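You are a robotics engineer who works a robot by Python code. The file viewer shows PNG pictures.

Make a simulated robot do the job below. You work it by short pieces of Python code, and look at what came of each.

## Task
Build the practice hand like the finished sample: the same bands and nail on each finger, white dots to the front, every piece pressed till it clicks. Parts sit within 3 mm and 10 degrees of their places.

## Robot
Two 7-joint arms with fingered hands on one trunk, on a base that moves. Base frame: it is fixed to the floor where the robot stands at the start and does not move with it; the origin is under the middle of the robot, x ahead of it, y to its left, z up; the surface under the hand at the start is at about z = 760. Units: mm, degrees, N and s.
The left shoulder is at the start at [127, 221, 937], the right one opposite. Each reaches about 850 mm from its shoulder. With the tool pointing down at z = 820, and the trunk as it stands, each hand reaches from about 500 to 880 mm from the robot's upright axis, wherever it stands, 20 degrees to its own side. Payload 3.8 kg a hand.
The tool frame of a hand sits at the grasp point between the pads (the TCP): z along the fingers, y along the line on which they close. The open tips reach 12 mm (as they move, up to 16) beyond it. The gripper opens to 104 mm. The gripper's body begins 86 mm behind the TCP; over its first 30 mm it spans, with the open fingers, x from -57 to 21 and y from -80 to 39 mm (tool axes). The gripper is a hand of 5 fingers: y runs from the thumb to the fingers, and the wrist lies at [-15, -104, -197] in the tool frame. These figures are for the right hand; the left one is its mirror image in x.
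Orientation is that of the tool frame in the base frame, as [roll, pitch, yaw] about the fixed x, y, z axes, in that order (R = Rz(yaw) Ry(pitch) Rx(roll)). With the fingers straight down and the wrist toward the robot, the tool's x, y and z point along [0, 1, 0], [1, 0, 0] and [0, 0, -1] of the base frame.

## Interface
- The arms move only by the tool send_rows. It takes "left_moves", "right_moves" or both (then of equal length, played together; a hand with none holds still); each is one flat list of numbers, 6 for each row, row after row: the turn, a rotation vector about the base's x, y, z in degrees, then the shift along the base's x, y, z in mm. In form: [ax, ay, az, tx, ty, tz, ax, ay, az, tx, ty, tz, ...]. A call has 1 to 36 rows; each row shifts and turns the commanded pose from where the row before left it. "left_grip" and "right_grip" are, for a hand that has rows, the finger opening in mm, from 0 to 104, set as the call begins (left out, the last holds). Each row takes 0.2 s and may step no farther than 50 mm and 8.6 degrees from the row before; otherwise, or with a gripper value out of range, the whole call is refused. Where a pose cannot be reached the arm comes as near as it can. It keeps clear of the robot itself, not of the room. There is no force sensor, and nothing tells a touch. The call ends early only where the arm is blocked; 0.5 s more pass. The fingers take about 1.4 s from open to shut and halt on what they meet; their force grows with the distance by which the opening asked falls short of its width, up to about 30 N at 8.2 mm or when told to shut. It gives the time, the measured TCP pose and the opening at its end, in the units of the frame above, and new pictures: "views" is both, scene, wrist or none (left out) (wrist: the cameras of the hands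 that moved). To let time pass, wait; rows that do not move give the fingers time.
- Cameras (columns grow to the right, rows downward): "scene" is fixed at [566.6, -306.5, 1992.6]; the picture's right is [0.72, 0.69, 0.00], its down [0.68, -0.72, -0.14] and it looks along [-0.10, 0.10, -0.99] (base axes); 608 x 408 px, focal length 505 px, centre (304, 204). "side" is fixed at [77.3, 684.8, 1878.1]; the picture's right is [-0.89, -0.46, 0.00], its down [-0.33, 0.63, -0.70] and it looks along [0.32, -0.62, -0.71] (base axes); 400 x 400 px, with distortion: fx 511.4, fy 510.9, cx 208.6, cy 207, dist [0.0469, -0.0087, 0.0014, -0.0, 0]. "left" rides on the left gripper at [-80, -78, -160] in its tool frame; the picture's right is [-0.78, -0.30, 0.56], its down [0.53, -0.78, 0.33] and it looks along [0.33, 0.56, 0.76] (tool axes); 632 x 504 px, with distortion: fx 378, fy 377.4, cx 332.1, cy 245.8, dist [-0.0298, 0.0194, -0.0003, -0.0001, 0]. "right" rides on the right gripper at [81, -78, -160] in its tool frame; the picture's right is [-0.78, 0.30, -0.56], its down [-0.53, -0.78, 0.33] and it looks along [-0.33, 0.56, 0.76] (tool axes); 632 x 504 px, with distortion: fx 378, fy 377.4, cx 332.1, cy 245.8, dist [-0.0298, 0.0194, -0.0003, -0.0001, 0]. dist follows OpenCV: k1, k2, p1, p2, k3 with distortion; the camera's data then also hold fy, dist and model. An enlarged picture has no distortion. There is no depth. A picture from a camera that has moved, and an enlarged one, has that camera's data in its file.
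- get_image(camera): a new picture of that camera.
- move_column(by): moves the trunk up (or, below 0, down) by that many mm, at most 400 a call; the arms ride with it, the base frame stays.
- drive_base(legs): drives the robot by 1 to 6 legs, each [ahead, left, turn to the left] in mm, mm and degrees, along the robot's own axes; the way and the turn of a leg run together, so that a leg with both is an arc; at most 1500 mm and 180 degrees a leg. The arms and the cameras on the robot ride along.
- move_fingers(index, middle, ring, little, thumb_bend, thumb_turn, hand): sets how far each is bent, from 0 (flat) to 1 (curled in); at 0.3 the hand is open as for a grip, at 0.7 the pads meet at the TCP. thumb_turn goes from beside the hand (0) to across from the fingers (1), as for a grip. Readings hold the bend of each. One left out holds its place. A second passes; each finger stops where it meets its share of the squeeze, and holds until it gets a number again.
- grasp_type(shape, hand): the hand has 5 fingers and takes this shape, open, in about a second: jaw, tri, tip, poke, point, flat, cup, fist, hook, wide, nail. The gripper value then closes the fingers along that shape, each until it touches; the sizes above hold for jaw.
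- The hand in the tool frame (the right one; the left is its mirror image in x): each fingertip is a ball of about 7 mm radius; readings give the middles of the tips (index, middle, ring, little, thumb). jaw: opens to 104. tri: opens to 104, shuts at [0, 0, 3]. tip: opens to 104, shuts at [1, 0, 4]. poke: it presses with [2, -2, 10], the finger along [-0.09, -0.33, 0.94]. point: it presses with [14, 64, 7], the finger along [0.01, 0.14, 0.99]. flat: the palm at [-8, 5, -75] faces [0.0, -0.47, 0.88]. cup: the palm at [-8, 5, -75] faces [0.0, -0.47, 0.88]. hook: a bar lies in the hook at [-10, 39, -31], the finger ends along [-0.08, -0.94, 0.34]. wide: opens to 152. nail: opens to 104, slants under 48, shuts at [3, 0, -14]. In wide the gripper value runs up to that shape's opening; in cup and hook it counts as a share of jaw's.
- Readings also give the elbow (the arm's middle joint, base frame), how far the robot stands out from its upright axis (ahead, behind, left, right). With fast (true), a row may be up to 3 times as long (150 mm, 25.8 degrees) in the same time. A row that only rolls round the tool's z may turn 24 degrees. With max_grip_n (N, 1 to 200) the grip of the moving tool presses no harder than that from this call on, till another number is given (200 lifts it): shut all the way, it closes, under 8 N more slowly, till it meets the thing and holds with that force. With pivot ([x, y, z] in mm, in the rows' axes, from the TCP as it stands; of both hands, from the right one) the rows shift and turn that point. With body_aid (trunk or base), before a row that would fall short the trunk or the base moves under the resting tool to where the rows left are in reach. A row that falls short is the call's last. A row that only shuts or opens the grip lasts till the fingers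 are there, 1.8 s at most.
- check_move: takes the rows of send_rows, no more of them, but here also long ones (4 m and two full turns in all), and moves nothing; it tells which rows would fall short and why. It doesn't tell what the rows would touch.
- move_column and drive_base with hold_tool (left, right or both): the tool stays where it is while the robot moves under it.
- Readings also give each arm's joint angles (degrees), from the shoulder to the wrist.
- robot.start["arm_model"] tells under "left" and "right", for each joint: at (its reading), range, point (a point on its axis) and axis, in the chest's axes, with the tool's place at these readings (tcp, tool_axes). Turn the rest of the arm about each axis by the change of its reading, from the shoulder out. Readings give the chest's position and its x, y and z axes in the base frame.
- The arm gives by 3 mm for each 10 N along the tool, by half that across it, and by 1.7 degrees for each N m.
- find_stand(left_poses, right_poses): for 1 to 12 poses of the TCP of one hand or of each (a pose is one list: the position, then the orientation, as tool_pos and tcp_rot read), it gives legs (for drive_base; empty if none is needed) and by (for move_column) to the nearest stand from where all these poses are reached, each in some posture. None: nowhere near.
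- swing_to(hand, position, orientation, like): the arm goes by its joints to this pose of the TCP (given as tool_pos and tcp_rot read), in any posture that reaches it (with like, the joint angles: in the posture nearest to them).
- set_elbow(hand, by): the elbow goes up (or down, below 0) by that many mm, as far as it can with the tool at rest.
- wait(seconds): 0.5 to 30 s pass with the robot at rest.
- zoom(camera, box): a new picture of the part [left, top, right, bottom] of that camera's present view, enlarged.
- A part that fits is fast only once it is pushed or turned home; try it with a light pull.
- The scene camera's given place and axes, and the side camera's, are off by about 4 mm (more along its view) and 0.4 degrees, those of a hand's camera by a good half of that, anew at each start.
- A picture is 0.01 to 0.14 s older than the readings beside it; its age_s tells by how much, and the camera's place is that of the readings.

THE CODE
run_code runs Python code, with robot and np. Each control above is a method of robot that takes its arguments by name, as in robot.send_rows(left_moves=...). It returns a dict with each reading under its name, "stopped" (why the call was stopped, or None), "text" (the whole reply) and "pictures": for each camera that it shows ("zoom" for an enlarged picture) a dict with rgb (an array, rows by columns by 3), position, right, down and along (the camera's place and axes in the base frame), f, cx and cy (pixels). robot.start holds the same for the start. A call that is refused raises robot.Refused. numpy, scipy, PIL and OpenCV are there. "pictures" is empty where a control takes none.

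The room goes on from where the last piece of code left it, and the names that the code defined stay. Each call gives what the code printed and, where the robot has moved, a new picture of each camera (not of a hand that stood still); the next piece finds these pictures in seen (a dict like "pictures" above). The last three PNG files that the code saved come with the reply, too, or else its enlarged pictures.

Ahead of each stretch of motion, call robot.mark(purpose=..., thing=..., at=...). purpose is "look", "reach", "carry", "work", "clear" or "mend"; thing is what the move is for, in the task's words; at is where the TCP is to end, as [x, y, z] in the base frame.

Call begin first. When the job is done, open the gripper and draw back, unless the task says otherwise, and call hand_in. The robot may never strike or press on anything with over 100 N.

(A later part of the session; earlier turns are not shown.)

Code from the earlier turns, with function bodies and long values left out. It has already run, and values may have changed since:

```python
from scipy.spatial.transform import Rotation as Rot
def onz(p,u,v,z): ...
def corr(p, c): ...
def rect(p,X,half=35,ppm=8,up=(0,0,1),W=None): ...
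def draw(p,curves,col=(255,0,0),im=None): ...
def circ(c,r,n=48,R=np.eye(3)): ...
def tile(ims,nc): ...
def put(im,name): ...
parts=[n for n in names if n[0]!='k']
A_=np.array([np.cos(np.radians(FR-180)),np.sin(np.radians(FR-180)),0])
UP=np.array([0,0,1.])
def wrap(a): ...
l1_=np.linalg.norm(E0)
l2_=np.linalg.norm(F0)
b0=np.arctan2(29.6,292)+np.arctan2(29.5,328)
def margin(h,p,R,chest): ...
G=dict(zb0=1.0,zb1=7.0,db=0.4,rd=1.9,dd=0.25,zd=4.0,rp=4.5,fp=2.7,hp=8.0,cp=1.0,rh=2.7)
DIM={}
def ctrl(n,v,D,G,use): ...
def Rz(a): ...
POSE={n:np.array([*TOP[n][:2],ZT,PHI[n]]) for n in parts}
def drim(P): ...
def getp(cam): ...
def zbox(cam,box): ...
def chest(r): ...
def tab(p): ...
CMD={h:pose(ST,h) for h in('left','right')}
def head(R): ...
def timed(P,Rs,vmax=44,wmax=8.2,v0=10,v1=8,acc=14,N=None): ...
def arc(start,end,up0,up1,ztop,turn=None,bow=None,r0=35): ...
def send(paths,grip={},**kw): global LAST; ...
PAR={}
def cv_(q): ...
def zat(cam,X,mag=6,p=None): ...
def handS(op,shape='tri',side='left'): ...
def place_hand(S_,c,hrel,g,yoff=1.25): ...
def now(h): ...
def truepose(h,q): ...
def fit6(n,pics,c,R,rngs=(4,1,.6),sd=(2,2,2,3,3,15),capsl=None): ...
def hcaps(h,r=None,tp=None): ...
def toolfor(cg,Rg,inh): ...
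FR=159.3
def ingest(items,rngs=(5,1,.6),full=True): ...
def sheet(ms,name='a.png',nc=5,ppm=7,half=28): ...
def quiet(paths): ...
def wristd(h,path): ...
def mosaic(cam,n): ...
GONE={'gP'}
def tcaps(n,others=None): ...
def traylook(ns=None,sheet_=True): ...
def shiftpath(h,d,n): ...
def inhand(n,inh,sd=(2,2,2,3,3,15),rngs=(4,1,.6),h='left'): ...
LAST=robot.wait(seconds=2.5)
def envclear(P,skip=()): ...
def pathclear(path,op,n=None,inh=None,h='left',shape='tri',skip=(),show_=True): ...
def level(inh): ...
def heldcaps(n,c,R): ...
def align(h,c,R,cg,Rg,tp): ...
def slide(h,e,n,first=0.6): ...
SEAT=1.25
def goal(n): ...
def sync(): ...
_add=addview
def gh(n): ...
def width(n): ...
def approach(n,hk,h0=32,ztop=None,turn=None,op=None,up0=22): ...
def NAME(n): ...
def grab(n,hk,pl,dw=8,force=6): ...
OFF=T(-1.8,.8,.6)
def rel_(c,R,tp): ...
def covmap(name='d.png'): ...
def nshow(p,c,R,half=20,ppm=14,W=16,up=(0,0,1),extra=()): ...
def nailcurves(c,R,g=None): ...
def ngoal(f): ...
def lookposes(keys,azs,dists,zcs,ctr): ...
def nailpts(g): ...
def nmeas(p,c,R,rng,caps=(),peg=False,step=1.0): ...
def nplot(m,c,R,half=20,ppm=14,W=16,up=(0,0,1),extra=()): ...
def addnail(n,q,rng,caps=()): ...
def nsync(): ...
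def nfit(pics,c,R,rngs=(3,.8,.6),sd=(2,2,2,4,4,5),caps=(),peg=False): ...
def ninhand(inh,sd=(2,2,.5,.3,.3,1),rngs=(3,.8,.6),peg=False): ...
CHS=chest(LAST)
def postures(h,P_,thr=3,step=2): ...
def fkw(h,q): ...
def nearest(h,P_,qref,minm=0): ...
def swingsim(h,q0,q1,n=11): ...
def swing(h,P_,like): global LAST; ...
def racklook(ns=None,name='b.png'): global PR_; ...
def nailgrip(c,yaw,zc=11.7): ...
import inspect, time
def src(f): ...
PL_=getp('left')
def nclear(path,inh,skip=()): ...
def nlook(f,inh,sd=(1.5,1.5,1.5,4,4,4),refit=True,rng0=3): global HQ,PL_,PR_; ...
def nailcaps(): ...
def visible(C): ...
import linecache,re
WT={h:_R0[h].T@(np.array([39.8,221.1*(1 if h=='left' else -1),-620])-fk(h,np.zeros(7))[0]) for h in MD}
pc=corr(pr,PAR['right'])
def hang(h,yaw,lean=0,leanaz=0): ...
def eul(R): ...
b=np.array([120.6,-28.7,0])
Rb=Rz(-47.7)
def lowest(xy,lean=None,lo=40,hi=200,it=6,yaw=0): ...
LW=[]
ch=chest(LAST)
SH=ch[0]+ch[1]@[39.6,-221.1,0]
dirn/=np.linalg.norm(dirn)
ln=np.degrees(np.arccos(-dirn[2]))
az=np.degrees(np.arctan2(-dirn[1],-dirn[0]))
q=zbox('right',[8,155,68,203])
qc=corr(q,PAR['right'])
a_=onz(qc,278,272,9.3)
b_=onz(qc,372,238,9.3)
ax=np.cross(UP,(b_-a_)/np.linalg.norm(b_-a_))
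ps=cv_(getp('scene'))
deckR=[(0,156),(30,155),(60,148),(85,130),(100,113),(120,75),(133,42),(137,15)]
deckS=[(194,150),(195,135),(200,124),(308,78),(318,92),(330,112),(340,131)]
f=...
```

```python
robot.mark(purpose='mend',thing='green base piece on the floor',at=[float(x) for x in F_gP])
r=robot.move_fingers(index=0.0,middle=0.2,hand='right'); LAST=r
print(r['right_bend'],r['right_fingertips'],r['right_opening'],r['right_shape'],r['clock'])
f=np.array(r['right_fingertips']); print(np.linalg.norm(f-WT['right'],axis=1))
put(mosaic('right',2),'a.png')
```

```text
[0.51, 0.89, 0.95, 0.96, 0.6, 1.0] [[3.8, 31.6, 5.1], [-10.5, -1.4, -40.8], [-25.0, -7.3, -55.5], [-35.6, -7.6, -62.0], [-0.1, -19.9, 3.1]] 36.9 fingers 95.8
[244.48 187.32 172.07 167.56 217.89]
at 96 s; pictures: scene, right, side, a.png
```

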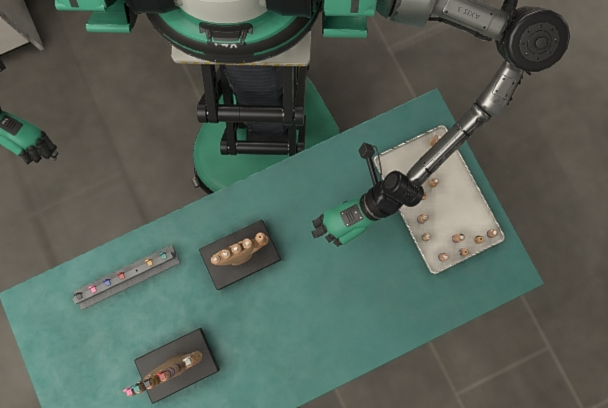

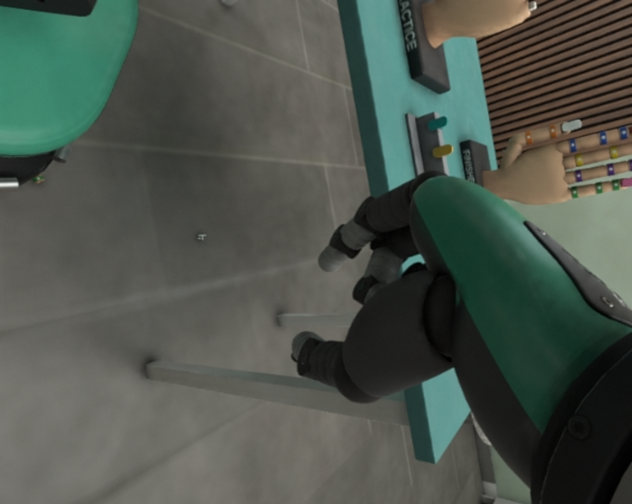

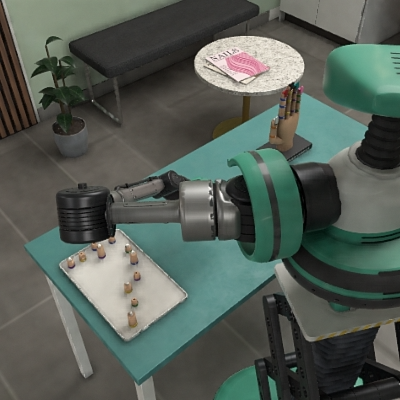

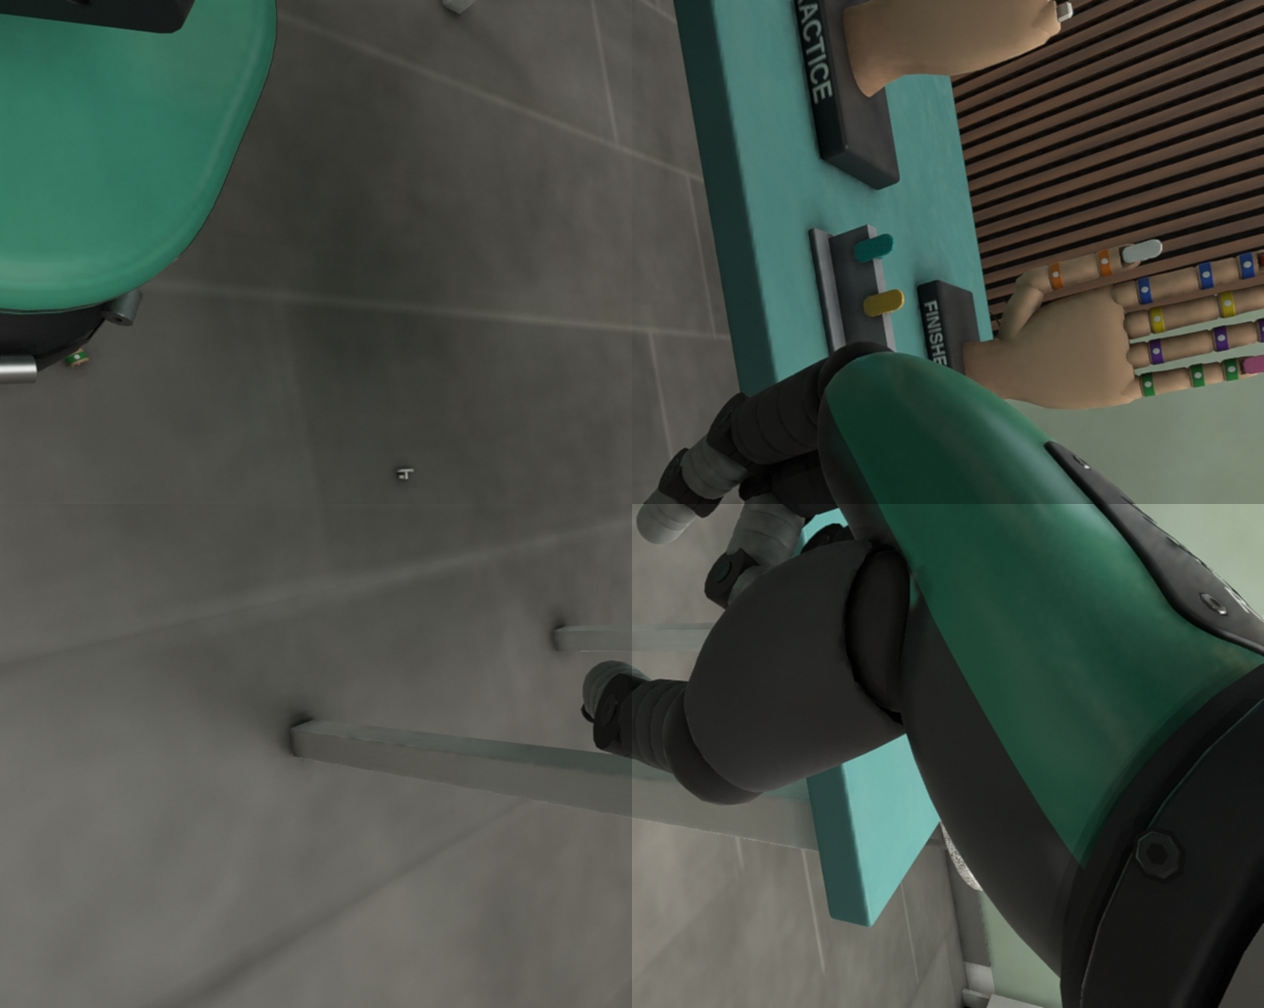

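```python
ch=chest(LAST); SH=ch[0]+ch[1]@[39.6,-221.1,0]
def fs(P,R): 
    t=robot.find_stand(right_poses=[[float(x) for x in P]+eul(R)]); return t.get('legs'),t.get('by')
dirn=Rb@np.array([0.15,-0.15,-1]); dirn/=np.linalg.norm(dirn); ln=np.degrees(np.arccos(-dirn[2])); az=np.degrees(np.arctan2(-dirn[1],-dirn[0]))
Rt=hang('right',-47.7,ln,az)
for d in(800,810,820,825,830,835,840,845,850): print(d,fs(SH+dirn*d,Rt))
for z in(330,310,290,270,250,230,210,190,170,150,130,110,95,90,85):
    P=b+Rb@[140,-330,z]; print(z,fs(P,Rb@hang('right',0,7.5,90)))
```

```text
800 ([], -100.0)
810 ([], -100.0)
820 ([], -100.0)
825 ([], -100.0)
830 ([], -100.0)
835 ([], -200.0)
840 ([], -200.0)
845 ([], -200.0)
850 ([], -200.0)
330 ([], -200.0)
310 ([], -200.0)
290 ([], -300.0)
270 ([], -300.0)
250 ([], -300.0)
230 ([], -300.0)
210 ([], -300.0)
190 ([], -300.0)
170 ([], -300.0)
150 ([], -300.0)
130 ([], -300.0)
110 ([], -300.0)
95 ([], -300.0)
90 ([], -300.0)
85 (None, None)
at 96 s; pictures: scene, side
```

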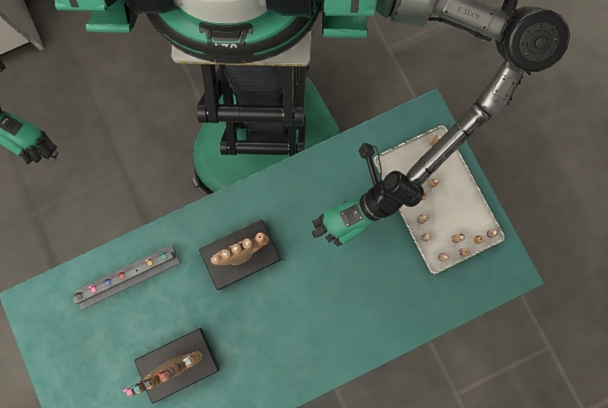

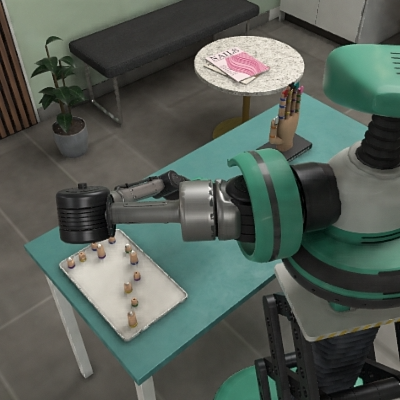

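```python
def hint(P,R):
    t=quiet(dict(right=[(P,R)]))
    if t.startswith('every row'): return 0
    m=re.search(r'trunk moved by (-?[\d.]+)',t); return float(m.group(1)) if m else t.split('\n')[0][-200:]
def probe(xy,z,shx):
    d=np.array([shx,-221,z+835.])-np.array([*xy,z]); ln=np.degrees(np.arctan2(np.hypot(*d[:2]),d[2])); az=np.degrees(np.arctan2(d[1],d[0]))
    return hint(b+Rb@[*xy,z],Rb@hang('right',60,ln,az))
t0=time.time()
for z in list(range(420,30,-20)): print(z,probe((120,-330),z,80),end=' | ')
print(time.time()-t0)
```

```text
420 , 5 at its end (1 is at the shoulder); short by 336.0 mm and 28.0 degrees; another posture of the arm reaches the last pose; with body_aid the robot looks for a place from which the rows are in reach) | 400 -100.0 | 380 -100.0 | 360 -100.0 | 340 -150.0 | 320 -150.0 | 300 -150.0 | 280 -200.0 | 260 -200.0 | 240 -300.0 | 220 -300.0 | 200 -300.0 | 180 -300.0 | 160 -300.0 | 140 -300.0 | 120 -300.0 | 100 , 5 at its end (1 is at the shoulder); short by 663.0 mm and 33.0 degrees; no clear posture reaches the last pose from here; with body_aid the robot looks for a place from which the rows are in reach) | 80 , 5 at its end (1 is at the shoulder); short by 683.0 mm and 33.0 degrees; no clear posture reaches the last pose from here; with body_aid the robot looks for a place from which the rows are in reach) | 60 , 5 at its end (1 is at the shoulder); short by 703.0 mm and 34.0 degrees; no clear posture reaches the last pose from here; with body_aid the robot looks for a place from which the rows are in reach) | 40 , 5 at its end (1 is at the shoulder); short by 723.0 mm and 34.0 degrees; no clear posture reaches the last pose from here; with body_aid the robot looks for a place from which the rows are in reach) | 5.37077784538269
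at 96 s; pictures: scene, side
```

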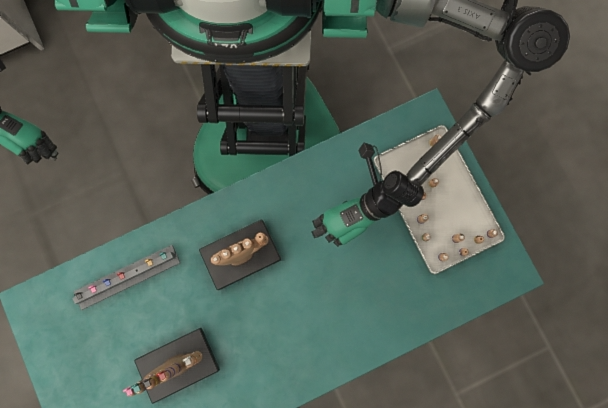

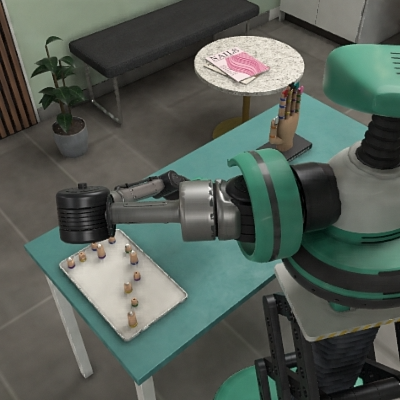

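```python
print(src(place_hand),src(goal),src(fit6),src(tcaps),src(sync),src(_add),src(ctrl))
print({k:(tab(POSE[k][:3]).round(1).tolist(),round(POSE[k][3],1)) for k in('yP','yM','yT')})
```

```text
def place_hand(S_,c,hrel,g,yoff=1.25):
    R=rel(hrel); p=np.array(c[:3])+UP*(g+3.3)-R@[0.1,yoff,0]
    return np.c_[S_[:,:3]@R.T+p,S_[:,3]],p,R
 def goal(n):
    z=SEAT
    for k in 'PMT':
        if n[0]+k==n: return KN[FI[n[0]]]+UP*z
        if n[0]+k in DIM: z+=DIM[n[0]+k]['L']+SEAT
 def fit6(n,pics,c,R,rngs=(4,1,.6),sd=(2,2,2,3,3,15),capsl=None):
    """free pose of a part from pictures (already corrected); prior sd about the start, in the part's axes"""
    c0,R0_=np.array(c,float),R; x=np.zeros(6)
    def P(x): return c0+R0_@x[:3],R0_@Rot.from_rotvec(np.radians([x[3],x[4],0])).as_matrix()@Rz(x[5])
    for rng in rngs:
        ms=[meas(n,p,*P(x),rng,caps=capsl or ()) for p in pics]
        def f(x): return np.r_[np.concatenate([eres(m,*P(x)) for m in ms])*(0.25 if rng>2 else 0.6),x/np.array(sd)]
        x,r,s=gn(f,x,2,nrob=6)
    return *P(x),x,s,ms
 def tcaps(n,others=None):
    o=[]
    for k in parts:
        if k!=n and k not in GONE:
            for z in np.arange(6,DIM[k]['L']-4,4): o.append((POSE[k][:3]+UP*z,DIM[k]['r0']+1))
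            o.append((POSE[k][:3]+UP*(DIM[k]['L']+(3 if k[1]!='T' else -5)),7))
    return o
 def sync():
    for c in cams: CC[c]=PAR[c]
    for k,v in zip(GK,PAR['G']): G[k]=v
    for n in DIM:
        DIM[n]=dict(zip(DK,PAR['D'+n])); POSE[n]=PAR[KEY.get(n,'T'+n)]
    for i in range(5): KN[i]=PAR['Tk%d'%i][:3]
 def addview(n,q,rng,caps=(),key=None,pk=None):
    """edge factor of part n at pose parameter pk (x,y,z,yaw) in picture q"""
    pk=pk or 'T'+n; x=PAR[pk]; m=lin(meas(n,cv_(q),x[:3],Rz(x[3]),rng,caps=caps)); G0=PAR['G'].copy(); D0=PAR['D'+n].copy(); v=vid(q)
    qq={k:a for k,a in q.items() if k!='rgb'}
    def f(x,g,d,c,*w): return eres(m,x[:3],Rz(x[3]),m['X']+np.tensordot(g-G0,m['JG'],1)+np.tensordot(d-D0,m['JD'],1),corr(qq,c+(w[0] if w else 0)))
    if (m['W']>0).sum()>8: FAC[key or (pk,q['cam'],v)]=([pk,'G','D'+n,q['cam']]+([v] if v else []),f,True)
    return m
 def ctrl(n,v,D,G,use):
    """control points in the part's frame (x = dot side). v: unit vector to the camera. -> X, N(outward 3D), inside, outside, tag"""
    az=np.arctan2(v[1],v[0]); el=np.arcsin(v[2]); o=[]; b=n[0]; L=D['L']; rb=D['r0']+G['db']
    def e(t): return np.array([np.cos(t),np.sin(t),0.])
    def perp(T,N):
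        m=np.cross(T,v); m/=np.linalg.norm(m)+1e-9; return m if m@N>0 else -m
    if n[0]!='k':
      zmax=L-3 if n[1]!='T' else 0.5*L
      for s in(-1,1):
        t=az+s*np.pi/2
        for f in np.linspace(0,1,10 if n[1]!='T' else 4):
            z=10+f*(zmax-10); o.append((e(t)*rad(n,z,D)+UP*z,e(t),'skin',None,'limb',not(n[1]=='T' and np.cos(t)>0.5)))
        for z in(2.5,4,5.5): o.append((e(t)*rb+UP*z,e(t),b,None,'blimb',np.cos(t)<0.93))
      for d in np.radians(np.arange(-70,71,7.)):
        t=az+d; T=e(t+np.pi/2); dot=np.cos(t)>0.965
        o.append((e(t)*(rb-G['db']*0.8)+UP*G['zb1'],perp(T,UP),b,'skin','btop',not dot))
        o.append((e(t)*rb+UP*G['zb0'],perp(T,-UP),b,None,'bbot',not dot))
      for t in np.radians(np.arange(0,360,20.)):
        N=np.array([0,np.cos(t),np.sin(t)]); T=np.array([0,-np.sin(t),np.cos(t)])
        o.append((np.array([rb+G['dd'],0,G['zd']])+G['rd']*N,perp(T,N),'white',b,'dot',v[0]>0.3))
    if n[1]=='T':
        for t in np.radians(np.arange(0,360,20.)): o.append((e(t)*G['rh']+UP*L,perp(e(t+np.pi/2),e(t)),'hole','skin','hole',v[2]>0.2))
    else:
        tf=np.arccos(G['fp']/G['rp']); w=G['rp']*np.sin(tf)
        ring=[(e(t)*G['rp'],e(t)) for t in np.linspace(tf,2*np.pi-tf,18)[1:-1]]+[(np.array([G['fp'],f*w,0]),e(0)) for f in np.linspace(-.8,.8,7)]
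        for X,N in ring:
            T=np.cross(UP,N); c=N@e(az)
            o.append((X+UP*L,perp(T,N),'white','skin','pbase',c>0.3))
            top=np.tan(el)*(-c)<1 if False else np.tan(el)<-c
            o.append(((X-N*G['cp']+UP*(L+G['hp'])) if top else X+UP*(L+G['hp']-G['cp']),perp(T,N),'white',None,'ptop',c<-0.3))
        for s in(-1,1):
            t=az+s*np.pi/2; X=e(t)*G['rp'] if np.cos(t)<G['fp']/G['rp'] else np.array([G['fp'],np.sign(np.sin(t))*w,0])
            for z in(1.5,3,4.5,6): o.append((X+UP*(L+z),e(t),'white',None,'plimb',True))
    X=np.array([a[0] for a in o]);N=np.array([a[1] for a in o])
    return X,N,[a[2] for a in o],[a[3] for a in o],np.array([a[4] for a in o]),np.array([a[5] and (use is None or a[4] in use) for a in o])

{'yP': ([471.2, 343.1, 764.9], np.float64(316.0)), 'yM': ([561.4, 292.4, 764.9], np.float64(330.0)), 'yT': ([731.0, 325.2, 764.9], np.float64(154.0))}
at 96 s; pictures: none, as the robot has not moved
```

```python
gM_=POSE['yP'][:3]+UP*(DIM['yP']['L']+SEAT); gT_=gM_+UP*(DIM['yM']['L']+SEAT); yw=POSE['yP'][3]
for n,g in(('yM',gM_),('yT',gT_)):
    dl=wrap(yw-POSE[n][3]); print(n,'dl',dl,'dot rel',wrap(POSE[n][3]-FR+180))
    for hk in range(-120,130,15):
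        P,p,R=place_hand(handS(width(n)+11),POSE[n],hk,gh(n),0); P2,p2,R2=place_hand(handS(width(n)+7),g,hk+dl,gh(n),0)
        print(hk,round(wrap(hk+dl)),'pick %.1f %s'%envclear(P,(n,)),'place %.1f %s'%envclear(P2,(n,'yP')),margin('left',p,R,CHS).max().round(),margin('left',p2,R2,CHS).max().round(),end=' || ')
    print()
```

```text
yM dl -14.070127103418258 dot rel -9.269895879855653
-120 -134 pick 8.9 pT place 52.2 gT 55.0 42.0 || -105 -119 pick 3.5 pT place 48.3 gT 37.0 41.0 || -90 -104 pick -0.3 pT place 44.9 gT 52.0 38.0 || -75 -89 pick 0.6 pT place 42.4 gT 47.0 36.0 || -60 -74 pick 0.6 pT place 41.1 gT 41.0 33.0 || -45 -59 pick -0.3 pT place 41.0 gT 36.0 28.0 || -30 -44 pick 3.5 pT place 42.3 gT 31.0 24.0 || -15 -29 pick 5.4 gT place 41.5 gT 27.0 19.0 || 0 -14 pick 7.6 gT place 40.9 gT 24.0 15.0 || 15 1 pick 12.7 gT place 41.6 gT 22.0 11.0 || 30 16 pick 19.4 gT place 43.6 gT 22.0 8.0 || 45 31 pick 23.1 pT place 46.6 gT 23.0 7.0 || 60 46 pick 17.1 pT place 50.3 gT 26.0 6.0 || 75 61 pick 10.9 pT place 54.4 gT 24.0 7.0 || 90 76 pick 4.6 pT place 51.7 gT 29.0 10.0 || 105 91 pick 0.7 pT place 48.3 gT 27.0 13.0 || 120 106 pick 0.7 pT place 45.6 gT 27.0 18.0 || 
yT dl 161.94591630149125 dot rel 174.71406071523484
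-120 42 pick -2.8 pM place 67.9 gT -99.0 2.0 || -105 57 pick -9.4 pM place 70.9 gT -99.0 3.0 || -90 72 pick -10.1 pM place 70.7 gT 3.0 5.0 || -75 87 pick -7.8 pM place 68.2 gT 23.0 9.0 || -60 102 pick -0.8 pM place 66.0 gT 35.0 13.0 || -45 117 pick -2.4 rim place 64.5 gT 46.0 17.0 || -30 132 pick -3.6 rim place 63.7 gT 54.0 22.0 || -15 147 pick -3.5 rim place 63.7 gT 60.0 27.0 || 0 162 pick -2.1 rim place 64.5 gT 58.0 31.0 || 15 177 pick -3.5 rim place 66.1 gT 55.0 35.0 || 30 -168 pick -3.6 rim place 68.2 gT 55.0 37.0 || 45 -153 pick -3.9 pM place 70.8 gT 56.0 39.0 || 60 -138 pick -9.6 pM place 70.9 gT 49.0 39.0 || 75 -123 pick -11.1 pM place 67.8 gT 41.0 38.0 || 90 -108 pick -8.0 pM place 65.3 gT 38.0 35.0 || 105 -93 pick -11.6 pM place 63.3 gT 35.0 32.0 || 120 -78 pick -8.2 pM place 62.2 gT 23.0 30.0 ||
at 96 s; pictures: none, as the robot has not moved
```

```python
gM_=POSE['pP'][:3]+UP*(DIM['pP']['L']+SEAT); gT_=gM_+UP*(DIM['pM']['L']+SEAT); yw=POSE['pP'][3]
def opt2(n,g,yw,hks,op=None,skip=()):
    dl=wrap(yw-POSE[n][3]); print(n,'dl',round(dl),'dot rel',round(wrap(POSE[n][3]-FR+180)))
    for hk in hks:
        P,p,R=place_hand(handS(op or width(n)+11),POSE[n],hk,gh(n),0); P2,p2,R2=place_hand(handS(width(n)+7),g,hk+dl,gh(n),0)
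        print(' ',hk,round(wrap(hk+dl)),'pick %.1f %s'%envclear(P,(n,)+skip),'place %.1f %s'%envclear(P2,(n,'pP')+skip),margin('left',p,R,CHS).max().round(),margin('left',p2,R2,CHS).max().round())
opt2('pM',gM_,yw,list(range(-150,-90,10))+list(range(20,130,10)))
opt2('pT',gT_,yw,range(-180,180,15))
print(gh('pM'),width('pM'),DIM['pM'],DIM['pT'],DIM['pP'])
```

```text
pM dl -148 dot rel 39
  -150 62 pick 1.1 rim place 28.2 bT -99.0 37.0
  -140 72 pick -0.1 yT place 29.8 bT -99.0 35.0
  -130 82 pick -3.8 yT place 31.7 bT -99.0 32.0
  -120 92 pick -7.0 yT place 31.8 yT -99.0 29.0
  -110 102 pick -8.8 yT place 32.4 yT -99.0 29.0
  -100 112 pick -7.0 yT place 33.6 yT -99.0 27.0
  20 -128 pick -2.4 rim place 31.8 bT 58.0 16.0
  30 -118 pick -2.3 rim place 33.6 bT 57.0 22.0
  40 -108 pick -2.0 rim place 34.0 yT 58.0 29.0
  50 -98 pick -2.1 rim place 33.5 bM 57.0 35.0
  60 -88 pick -2.4 rim place 32.4 bT 51.0 41.0
  70 -78 pick -3.9 yT place 30.4 bT 46.0 47.0
  80 -68 pick -6.6 yT place 28.7 bT 41.0 53.0
  90 -58 pick -7.3 yT place 27.3 bT 40.0 59.0
  100 -48 pick -5.8 yT place 26.3 bT 37.0 53.0
  110 -38 pick -2.4 rim place 25.7 bT 31.0 53.0
  120 -28 pick -2.4 rim place 25.5 bT 22.0 50.0
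pT dl -175 dot rel 66
  -180 5 pick 13.2 bP place 50.1 bT 35.0 38.0
  -165 20 pick 19.7 yM place 49.7 bT 37.0 37.0
  -150 35 pick 19.0 bP place 49.8 bT 43.0 38.0
  -135 50 pick 10.3 bP place 50.4 bT 48.0 42.0
  -120 65 pick 4.6 bP place 51.5 bT 56.0 33.0
  -105 80 pick 0.4 bP place 52.8 yT 57.0 30.0
  -90 95 pick -6.2 bP place 52.8 yT 48.0 25.0
  -75 110 pick -5.4 bP place 53.2 bM 46.0 25.0
  -60 125 pick -5.7 bP place 53.3 bM 41.0 23.0
  -45 140 pick 0.5 yM place 52.5 bT 35.0 23.0
  -30 155 pick 5.8 bP place 51.5 bT 31.0 25.0
  -15 170 pick 3.6 bP place 51.0 bT 27.0 20.0
  0 -175 pick 5.9 bP place 51.0 bT 25.0 14.0
  15 -160 pick 7.2 yM place 51.4 bT 24.0 12.0
  30 -145 pick 4.4 yM place 52.3 bT 24.0 15.0
  45 -130 pick 0.9 yM place 53.7 bT 26.0 21.0
  60 -115 pick -4.5 yM place 52.8 bM 29.0 29.0
  75 -100 pick -6.3 yM place 51.5 bM 30.0 38.0
  90 -85 pick -4.7 yM place 51.3 bM 29.0 47.0
  105 -70 pick -4.1 yM place 51.7 bT 28.0 56.0
  120 -55 pick -4.1 yM place 50.5 bT 28.0 53.0
  135 -40 pick -4.7 yM place 49.8 bT 30.0 51.0
  150 -25 pick -0.3 yM place 49.7 bT 30.0 45.0
  165 -10 pick 6.6 yM place 50.0 bT 31.0 41.0
12.868909412748412 14.061158070899637 {'r0': np.float64(9.338202009806372), 'r1': np.float64(8.616622206546898), 'L': np.float64(25.868909412748412)} {'r0': np.float64(8.871729501090265), 'r1': np.float64(9.0792948903465), 'L': np.float64(24.212696592234167)} {'r0': np.float64(9.99871057449317), 'r1': np.float64(9.20336032954447), 'L': np.float64(40.836162308024065)}
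at 96 s; pictures: none, as the robot has not moved
```

```python
GH={'pM':15.2,'pT':9.0}
def gh(n): return GH.get(n) or dict(P=DIM[n]['L']-15,M=max(DIM[n]['L']-13,11.5),T=9.0)[n[1]]
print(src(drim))
opt2('pM',gM_,yw,range(25,66,10),op=width('pM')+8)
path,op,want=approach('pM',42,op=width('pM')+9,ztop=900,up0=0)
```

```text
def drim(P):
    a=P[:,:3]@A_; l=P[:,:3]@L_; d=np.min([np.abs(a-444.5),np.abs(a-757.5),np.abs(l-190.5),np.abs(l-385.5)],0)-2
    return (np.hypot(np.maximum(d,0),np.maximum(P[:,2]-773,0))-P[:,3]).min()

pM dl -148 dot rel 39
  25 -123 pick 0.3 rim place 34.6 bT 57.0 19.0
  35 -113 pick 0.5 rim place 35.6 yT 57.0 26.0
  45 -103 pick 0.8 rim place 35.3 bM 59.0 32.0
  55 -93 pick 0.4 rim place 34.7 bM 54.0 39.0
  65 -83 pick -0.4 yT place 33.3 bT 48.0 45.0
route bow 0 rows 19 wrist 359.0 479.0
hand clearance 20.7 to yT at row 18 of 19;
at 96 s; pictures: scene, side
```

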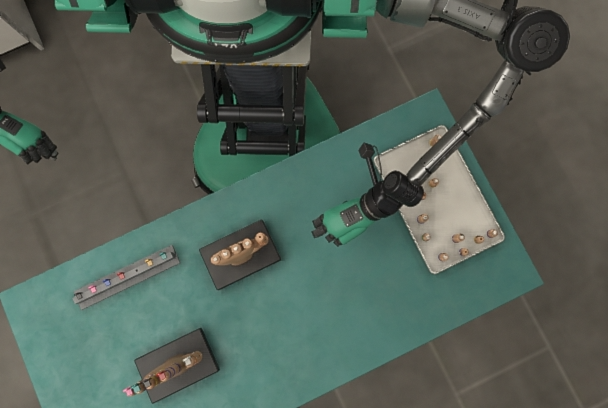

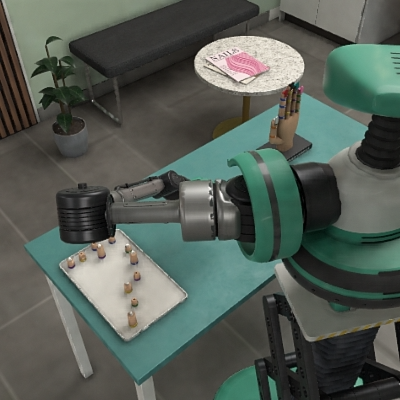

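```python
GH['pM']=17.0
path,op,want=approach('pM',42,op=width('pM')+9,ztop=900,up0=0,h0=28)
r=send(dict(left=path),dict(left=op),max_grip_n=6)
print(r['right_bend'],r['right_fingertips'])
pl=traylook()
for n in('pM','pP','pT'): print(n,tab(POSE[n][:3]),POSE[n][3])
```

```text
route bow 0 rows 19 wrist 359.0 481.0
hand clearance 19.0 to yT at row 18 of 19; 
left t 100.1 tab [732.5  359.53 813.5 ] head 41.9 err [-1.5   0.16  0.91] rot [-0.07 -0.07 -0.1 ] open 21.7 q [  89.   84. -126.   92.   40.  -53.  110.] chest z 1247.4
[0.13, 0.71, 0.95, 0.96, 0.61, 1.0] [[10.5, 82.8, -12.1], [-9.6, 20.7, -14.4], [-25.0, -7.3, -55.5], [-35.6, -7.6, -62.0], [-0.1, -19.9, 3.1]]
Vleft[768.1 -25.2 973. ] [ 0.17  0.52 -0.48  0.05 -0.08  0.03]
pM [732.22 360.37 764.82] 18.584217782612196
pP [706.06 279.51 764.84] 230.57503826665362
pT [577.99 252.51 764.82] 45.480578770977964
at 100 s; pictures: scene, right, left, side, a.png
```

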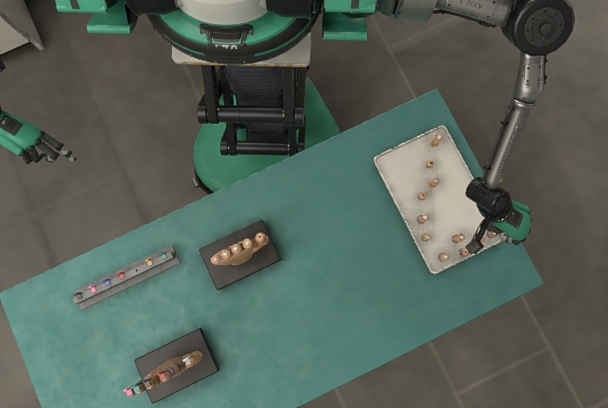

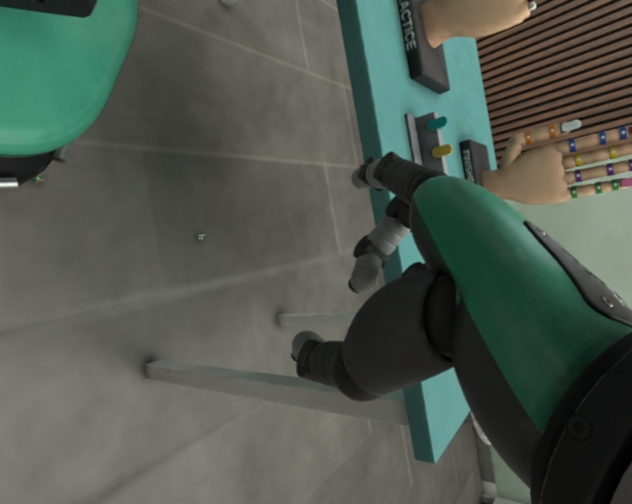

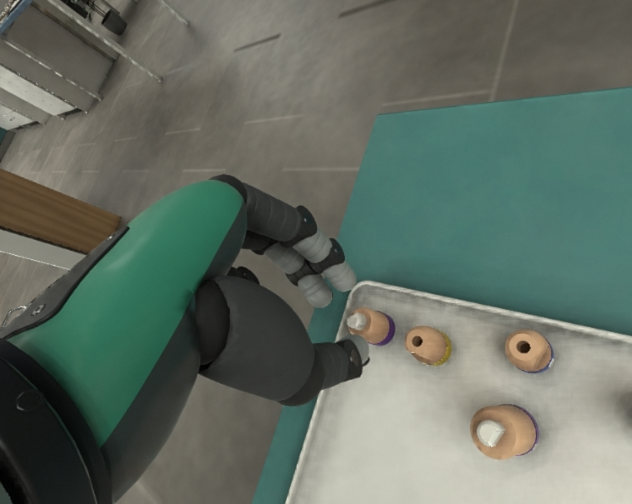

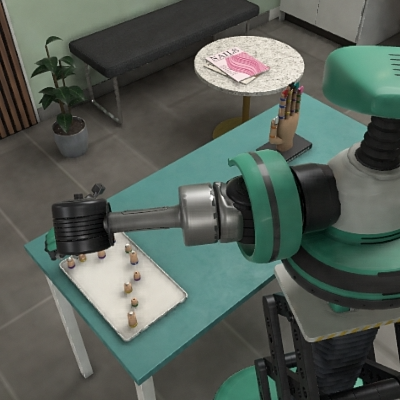

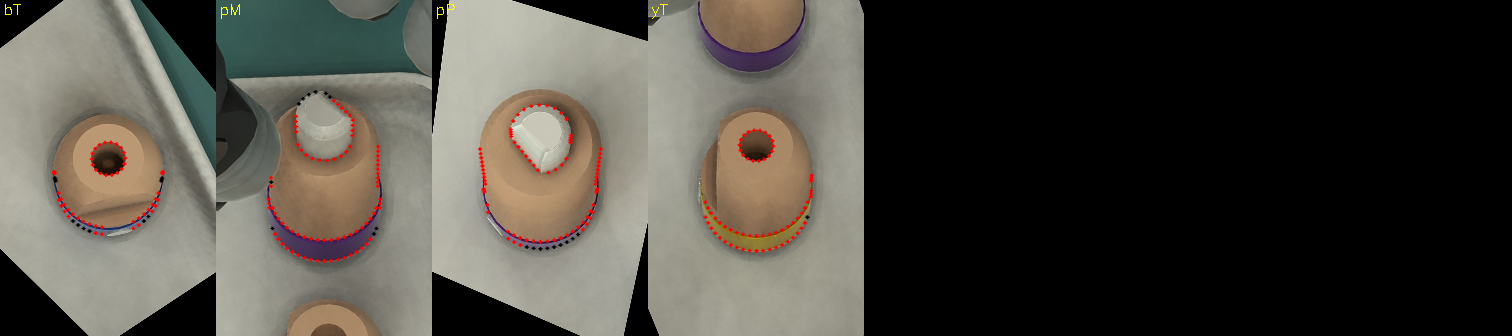

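```python
INH=grab('pM',42,pl)
print(LAST['right_bend'],LAST['right_fingertips'])
```

```text
left t 101.4 tab [733.62 360.81 783.8 ] head 42.2 err [-1.59  0.9   0.39] rot [-0.06 -0.09  0.04] open 21.7 q [  84.   79. -127.   87.   39.  -49.  115.] chest z 1247.5
pM in hand: base [ 0.18  0.12 19.95] axis [ 0. -0. -1.] change [ 0.42  0.1   0.35 -0.07 -0.01 -0.04] sd [0.1  0.11 0.24 0.09 0.09 0.49] tips [[-8.2, 18.4, 4.5], [9.0, 17.9, 4.0], [-0.3, -19.3, 2.3]]
left t 102.3 tab [733.75 360.75 784.1 ] head 42.2 err [-1.46  0.84  0.69] rot [-0.14 -0.16  0.04] open 10.7 q [  84.   79. -127.   87.   39.  -49.  115.] chest z 1247.5
pM in hand: base [-0.24  1.8  19.81] axis [ 0.    0.02 -1.  ] change [ 1.69 -0.34  0.14 -0.23  1.15 -0.32] sd [0.14 0.12 0.28 0.21 0.23 1.77] tips [[-9.3, 13.3, 4.3], [7.8, 14.2, 3.7], [0.4, -13.8, 2.8]]
[0.05, 0.47, 0.95, 0.96, 0.6, 1.0] [[12.1, 92.3, -21.2], [-11.2, 42.2, -7.2], [-25.0, -7.3, -55.5], [-35.6, -7.6, -62.0], [-0.1, -19.9, 3.1]]
at 102 s; pictures: scene, right, left, side, a.png
```

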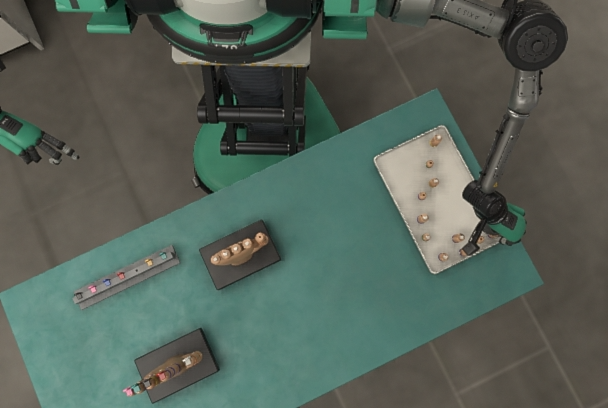

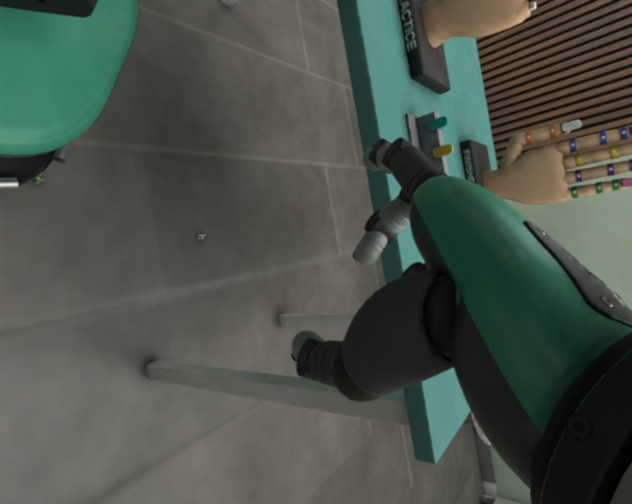

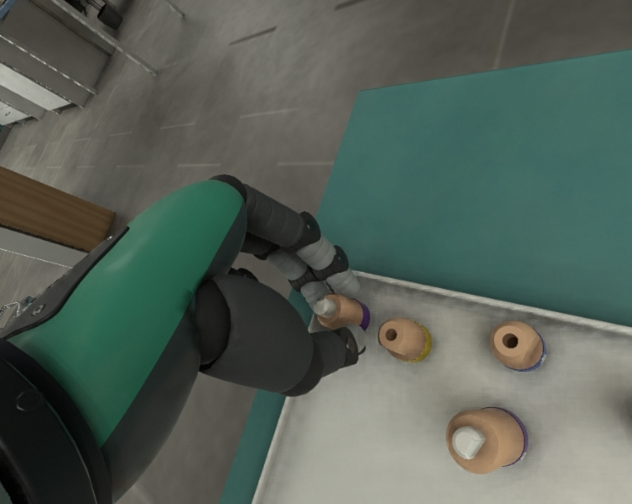

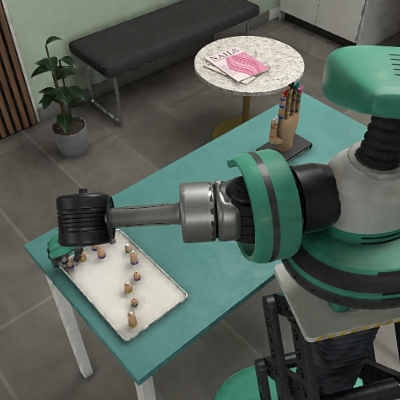

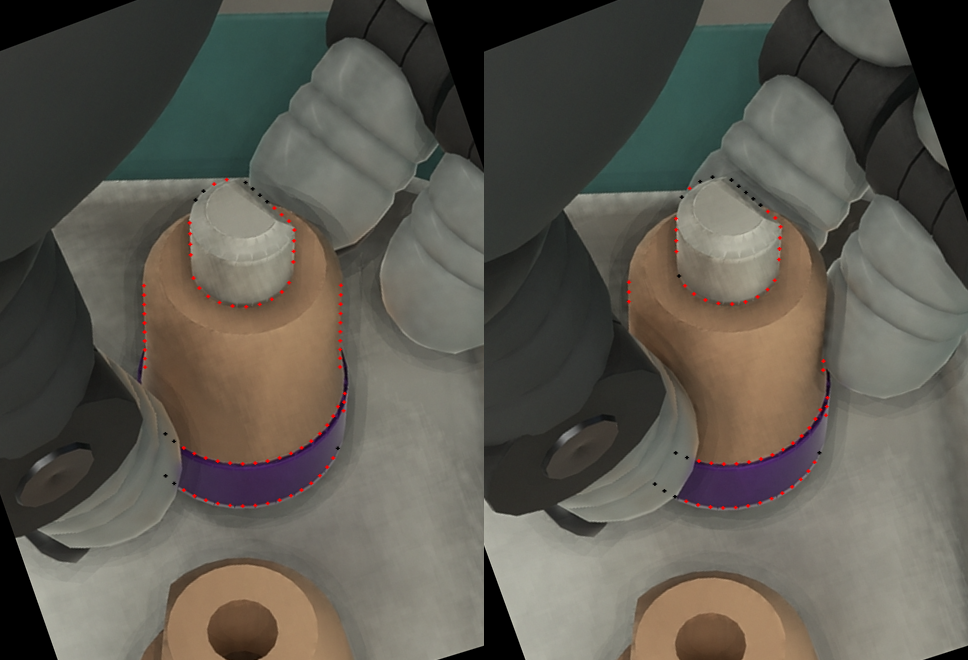

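```python
def carry_to(n,inh,g,yaw,turn=None,ztop=None,up0=45,up1=12,hov=12.5,lift=6,vmax=36,what=None,skip=()):
    hv=toolfor(g+UP*hov,Rz(yaw),level(inh)); hv=(hv[0]-OFF,hv[1])
    robot.mark(purpose='carry',thing=what or NAME(n),at=[float(x) for x in hv[0]-UP*hov])
    t=wrap(head(hv[1])-head(CMD['left'][1]))
    if turn is not None: t=t+360*round((turn-t)/360)
    s=CMD['left']; CMD['left']=(s[0]+UP*lift,s[1]); cl=None
    try:
        for b_ in(0,30,60,90,120,150):
            path=timed(*arc(CMD['left'],hv,up0,up1,ztop or hv[0][2]+up1,turn=t,bow=b_*A_),v0=8,vmax=vmax,acc=9); d=wristd('left',path)
            if d.min()<min(295,d[0]-2,d[-1]-2): continue
            full=[CMD['left']]+path; a=CMD['left']; CMD['left']=s; tx=quiet(dict(left=full)); CMD['left']=a
            if tx.startswith('every row'): cl=pathclear(path,width(n),n,inh,skip=skip); print('bow',b_,'rows',len(path),'turn',round(t)); break
            print(b_,tx.split('\n')[0])
    finally: CMD['left']=s
    assert cl is not None and cl>2.4,cl
    if lift:
        send(dict(left=shiftpath('left',UP*lift,2))); i2,im=inhand(n,inh,sd=(1,1,2,2,2,1)); put(im,'c.png')
        assert abs(i2[0][2]-inh[0][2])<1.5 and np.linalg.norm(i2[0]-inh[0])<2, 'slipped'
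    send(dict(left=path))
def stacklook(n,base,inh,sdz=.3,sdyaw=2):
    global PL_
    PL_=getp('left'); tp=now('left'); c,R=tp[0]+tp[1]@inh[0],tp[1]@inh[1]
    it=[(k,zat('left',POSE[k][:3]+UP*DIM[k]['L']*.55,p=PL_,mag=5),tcaps(k)+hcaps('left',tp=tp)+heldcaps(n,c,R)) for k in parts if k not in GONE]
    ms=ingest(it); sheet(ms,nc=7,ppm=7); tp=truepose('left',PL_)
    i2,im=inhand(n,inh,sd=(1.5,1.5,sdz,4,4,sdyaw)); put(im,'b.png'); c,R=tp[0]+tp[1]@i2[0],tp[1]@i2[1]
    g=POSE[base][:3]+UP*(DIM[base]['L']+SEAT); w=np.degrees(Rot.from_matrix(R@Rz(POSE[base][3]).T).as_rotvec())
    print(n,'off goal',tab(c-g),'turn',tab(w),'true-cmd',tab(tp[0]-CMD['left'][0]),'base',tab(POSE[base][:3]),POSE[base][3]); return c,R,tp,g,i2
carry_to('pM',INH,POSE['pP'][:3]+UP*(DIM['pP']['L']+SEAT),POSE['pP'][3],turn=-148,up0=40)
c,R,tp,g,i2=stacklook('pM','pP',INH)
print(LAST['right_bend'],LAST['right_fingertips'])
```

```text
hand clearance 10.0 to rim at row 0 of 23; piece 5.8 to pP at row 22
bow 0 rows 23 turn -148
left t 103.2 tab [732.75 359.73 790.2 ] head 42.2 err [-2.46 -0.18  0.79] rot [-0.14 -0.16  0.04] open 12.4 q [  85.   80. -126.   88.   39.  -49.  114.] chest z 1247.5
pM in hand: base [-0.35  1.56 18.44] axis [ 0.    0.01 -1.  ] change [-0.26 -0.13  1.37  0.25 -0.38 -0.15] sd [0.32 0.3  0.74 0.29 0.24 0.98] tips [[-8.1, 13.8, 4.2], [9.1, 14.0, 5.3], [0.4, -13.8, 2.8]]
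left t 108.3 tab [705.64 280.11 837.7 ] head -105.6 err [-2.93 -0.27 -0.92] rot [-0.12 -0.07  0.04] open 10.5 q [  79.   71. -115.   55.  150.  -69. -118.] chest z 1250.6
Vleft[741.3 123.2 997.6] [ 0.02 -0.04 -0.94  0.02 -0.01  0.04]
pM in hand: base [-0.29  2.1  19.82] axis [ 0.01 -0.01 -1.  ] change [ 0.31 -0.03 -0.   -0.49 -1.61 -0.68] sd [0.14 0.12 0.28 0.19 0.2  1.7 ] tips [[-8.5, 14.1, 3.1], [8.6, 13.4, 4.2], [0.4, -13.8, 2.8]]
pM off goal [-0.42 -0.63 12.74] turn [-0.35  0.96 -0.66] true-cmd [-2.06  0.44  0.79] base [706.07 279.45 764.82] 230.5845826746407
[0.05, 0.33, 0.95, 0.96, 0.6, 1.0] [[12.1, 92.3, -21.2], [-11.0, 57.2, -1.1], [-25.0, -7.3, -55.5], [-35.6, -7.6, -62.0], [-0.1, -19.9, 3.1]]
at 108 s; pictures: scene, left, side, c.png, a.png, b.png
```

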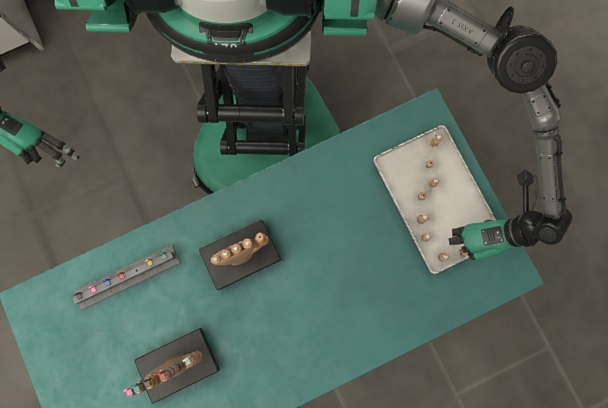

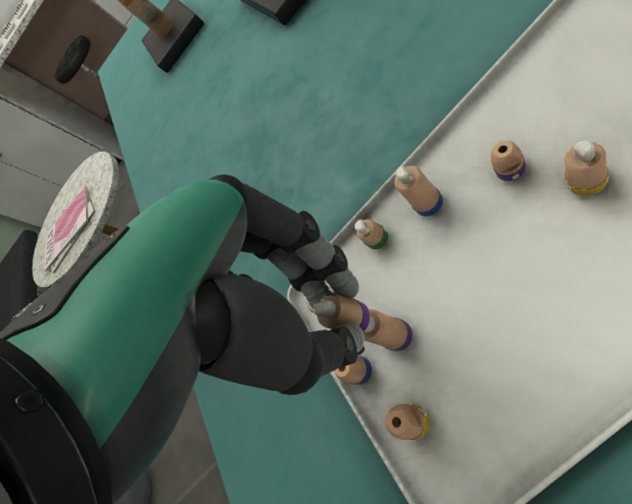

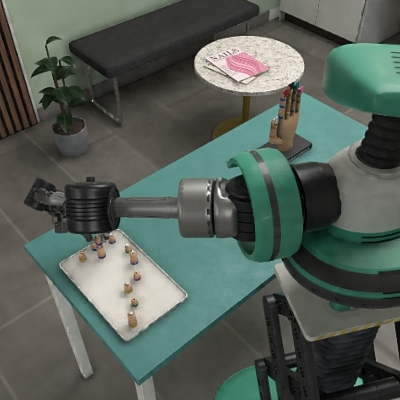

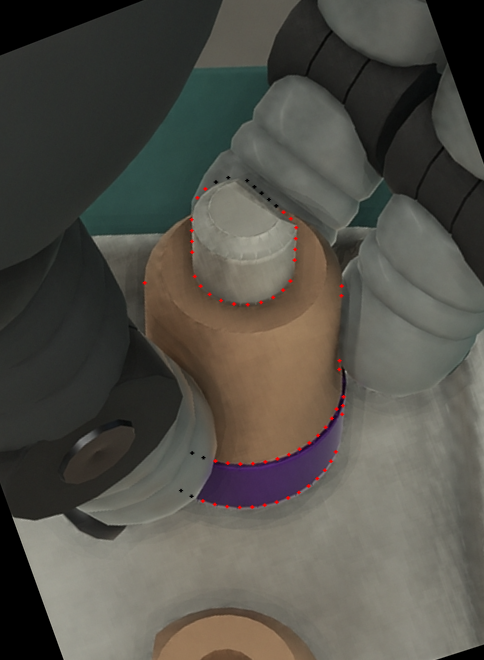

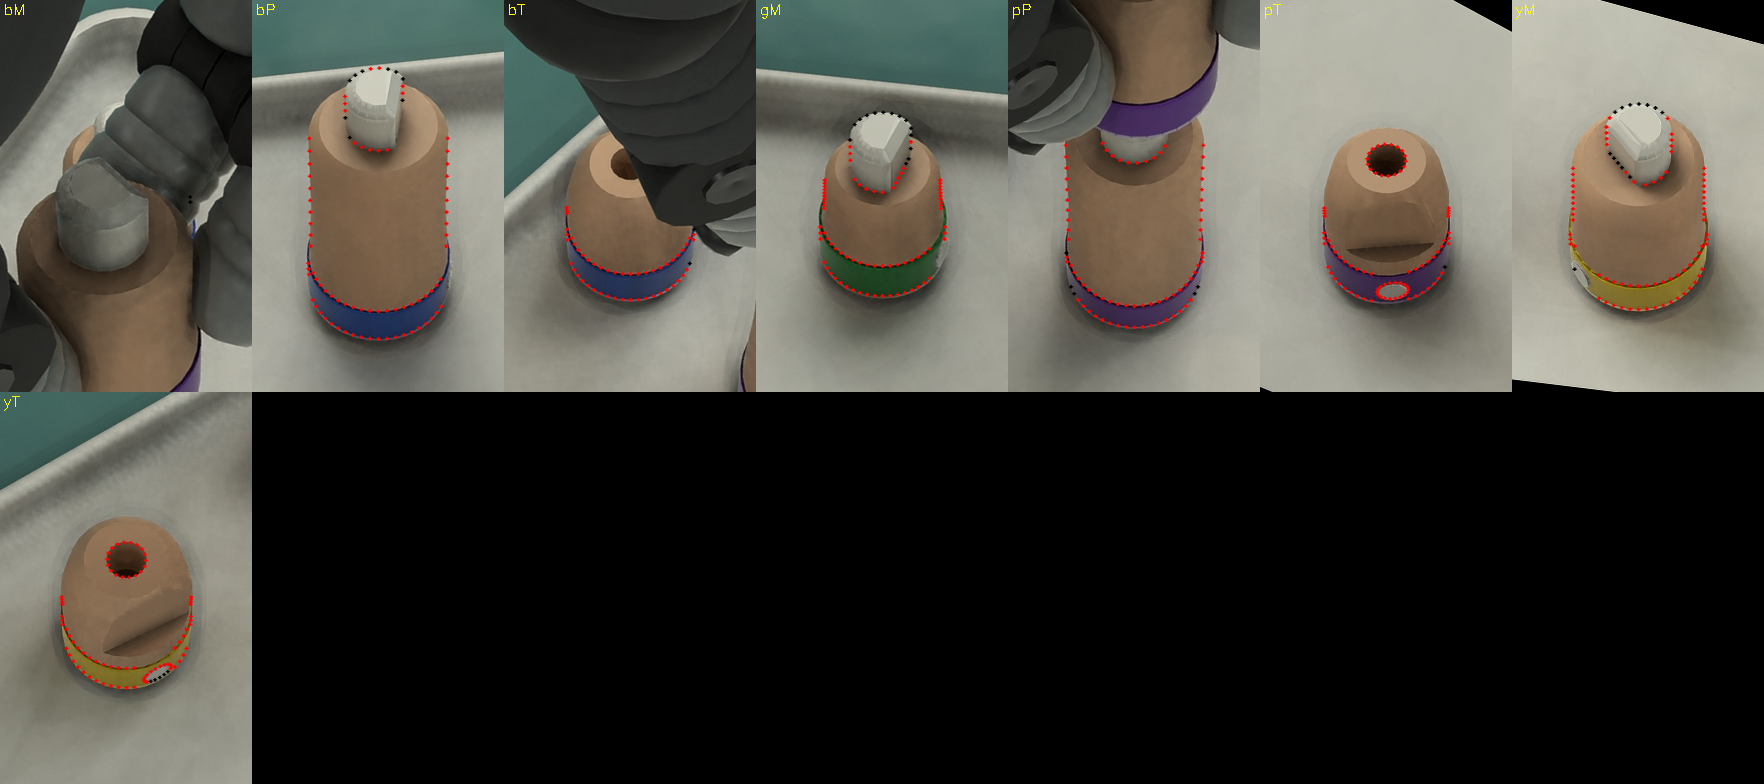

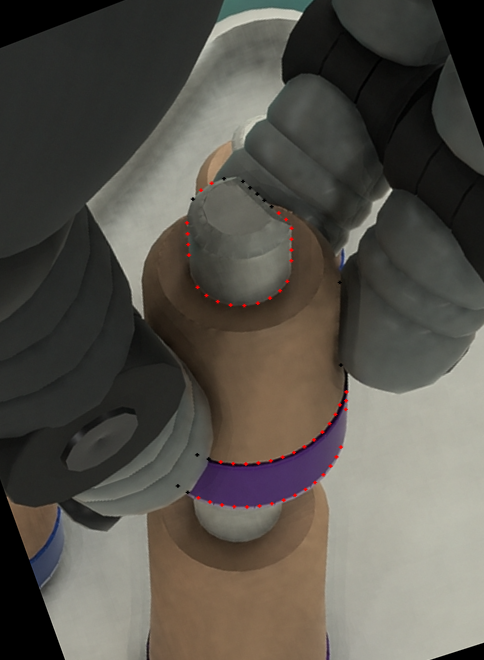

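```python
robot.mark(purpose='work',thing='purple middle piece onto the purple base piece',at=[float(x) for x in tp[0]-UP*12.7])
e=align('left',c,R,g+UP*0.5,Rz(POSE['pP'][3]),tp)
path=slide('left',e,6,first=.35); r=send(dict(left=path))
def stacklook2(n,base,inh):
    PL=getp('left'); tp=now('left'); c,R=tp[0]+tp[1]@inh[0],tp[1]@inh[1]
    it=[(k,zat('left',POSE[k][:3]+UP*DIM[k]['L']*.55,p=PL,mag=5),tcaps(k)+hcaps('left',tp=tp)+heldcaps(n,c,R)) for k in parts if k not in GONE and k[0]!=n[0]]
    ingest(it,full=False); tp=truepose('left',PL)
    i2,im=inhand(n,inh,sd=(1.,1.,1.5,4,4,2)); c,R=tp[0]+tp[1]@i2[0],tp[1]@i2[1]
    g=POSE[base][:3]+UP*(DIM[base]['L']+SEAT); print('off goal',tab(c-g),'turn',tab(np.degrees(Rot.from_matrix(R@Rz(POSE[base][3]).T).as_rotvec())),'true-cmd',tab(tp[0]-CMD['left'][0]))
    q=zat('left',g-UP*8,p=PL,mag=4); v=rect(cv_(q),g-UP*8,38,9,W=22); put(tile([im,draw(v,[circ(POSE[n[0]+'P'][:3]+UP*G['zb0'],DIM[n[0]+'P']['r0']+G['db']),circ(g+UP*G['zb0'],DIM[n]['r0']+G['db'])])[:660]],2),'b.png')
    return c,R,tp,i2
c,R,tp,i3=stacklook2('pM','pP',i2)
```

```text
left t 109.9 tab [707.3  279.67 831.1 ] head -105.0 err [-1.34 -1.22  4.69] rot [-0.06  0.16 -0.02] open 12.8 q [  77.   71. -114.   55.  150.  -67. -118.] chest z 1252.3
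Vleft[737.9 122.2 989.6] [ 0.39  0.01 -0.47 -0.04  0.04 -0.07]
pM in hand: base [-0.53  1.9  18.85] axis [ 0.07  0.04 -1.  ] change [-0.18 -0.27  0.97 -3.12  2.34  0.44] sd [0.33 0.34 0.85 0.35 0.27 1.92] tips [[-8.2, 13.1, 2.9], [9.3, 13.2, 3.7], [-0.3, -11.5, 3.1]]
off goal [ 0.23 -0.66  5.3 ] turn [3.3  2.25 0.37] true-cmd [-1.61 -0.51  4.62]
at 110 s; pictures: scene, left, side, b.png
```

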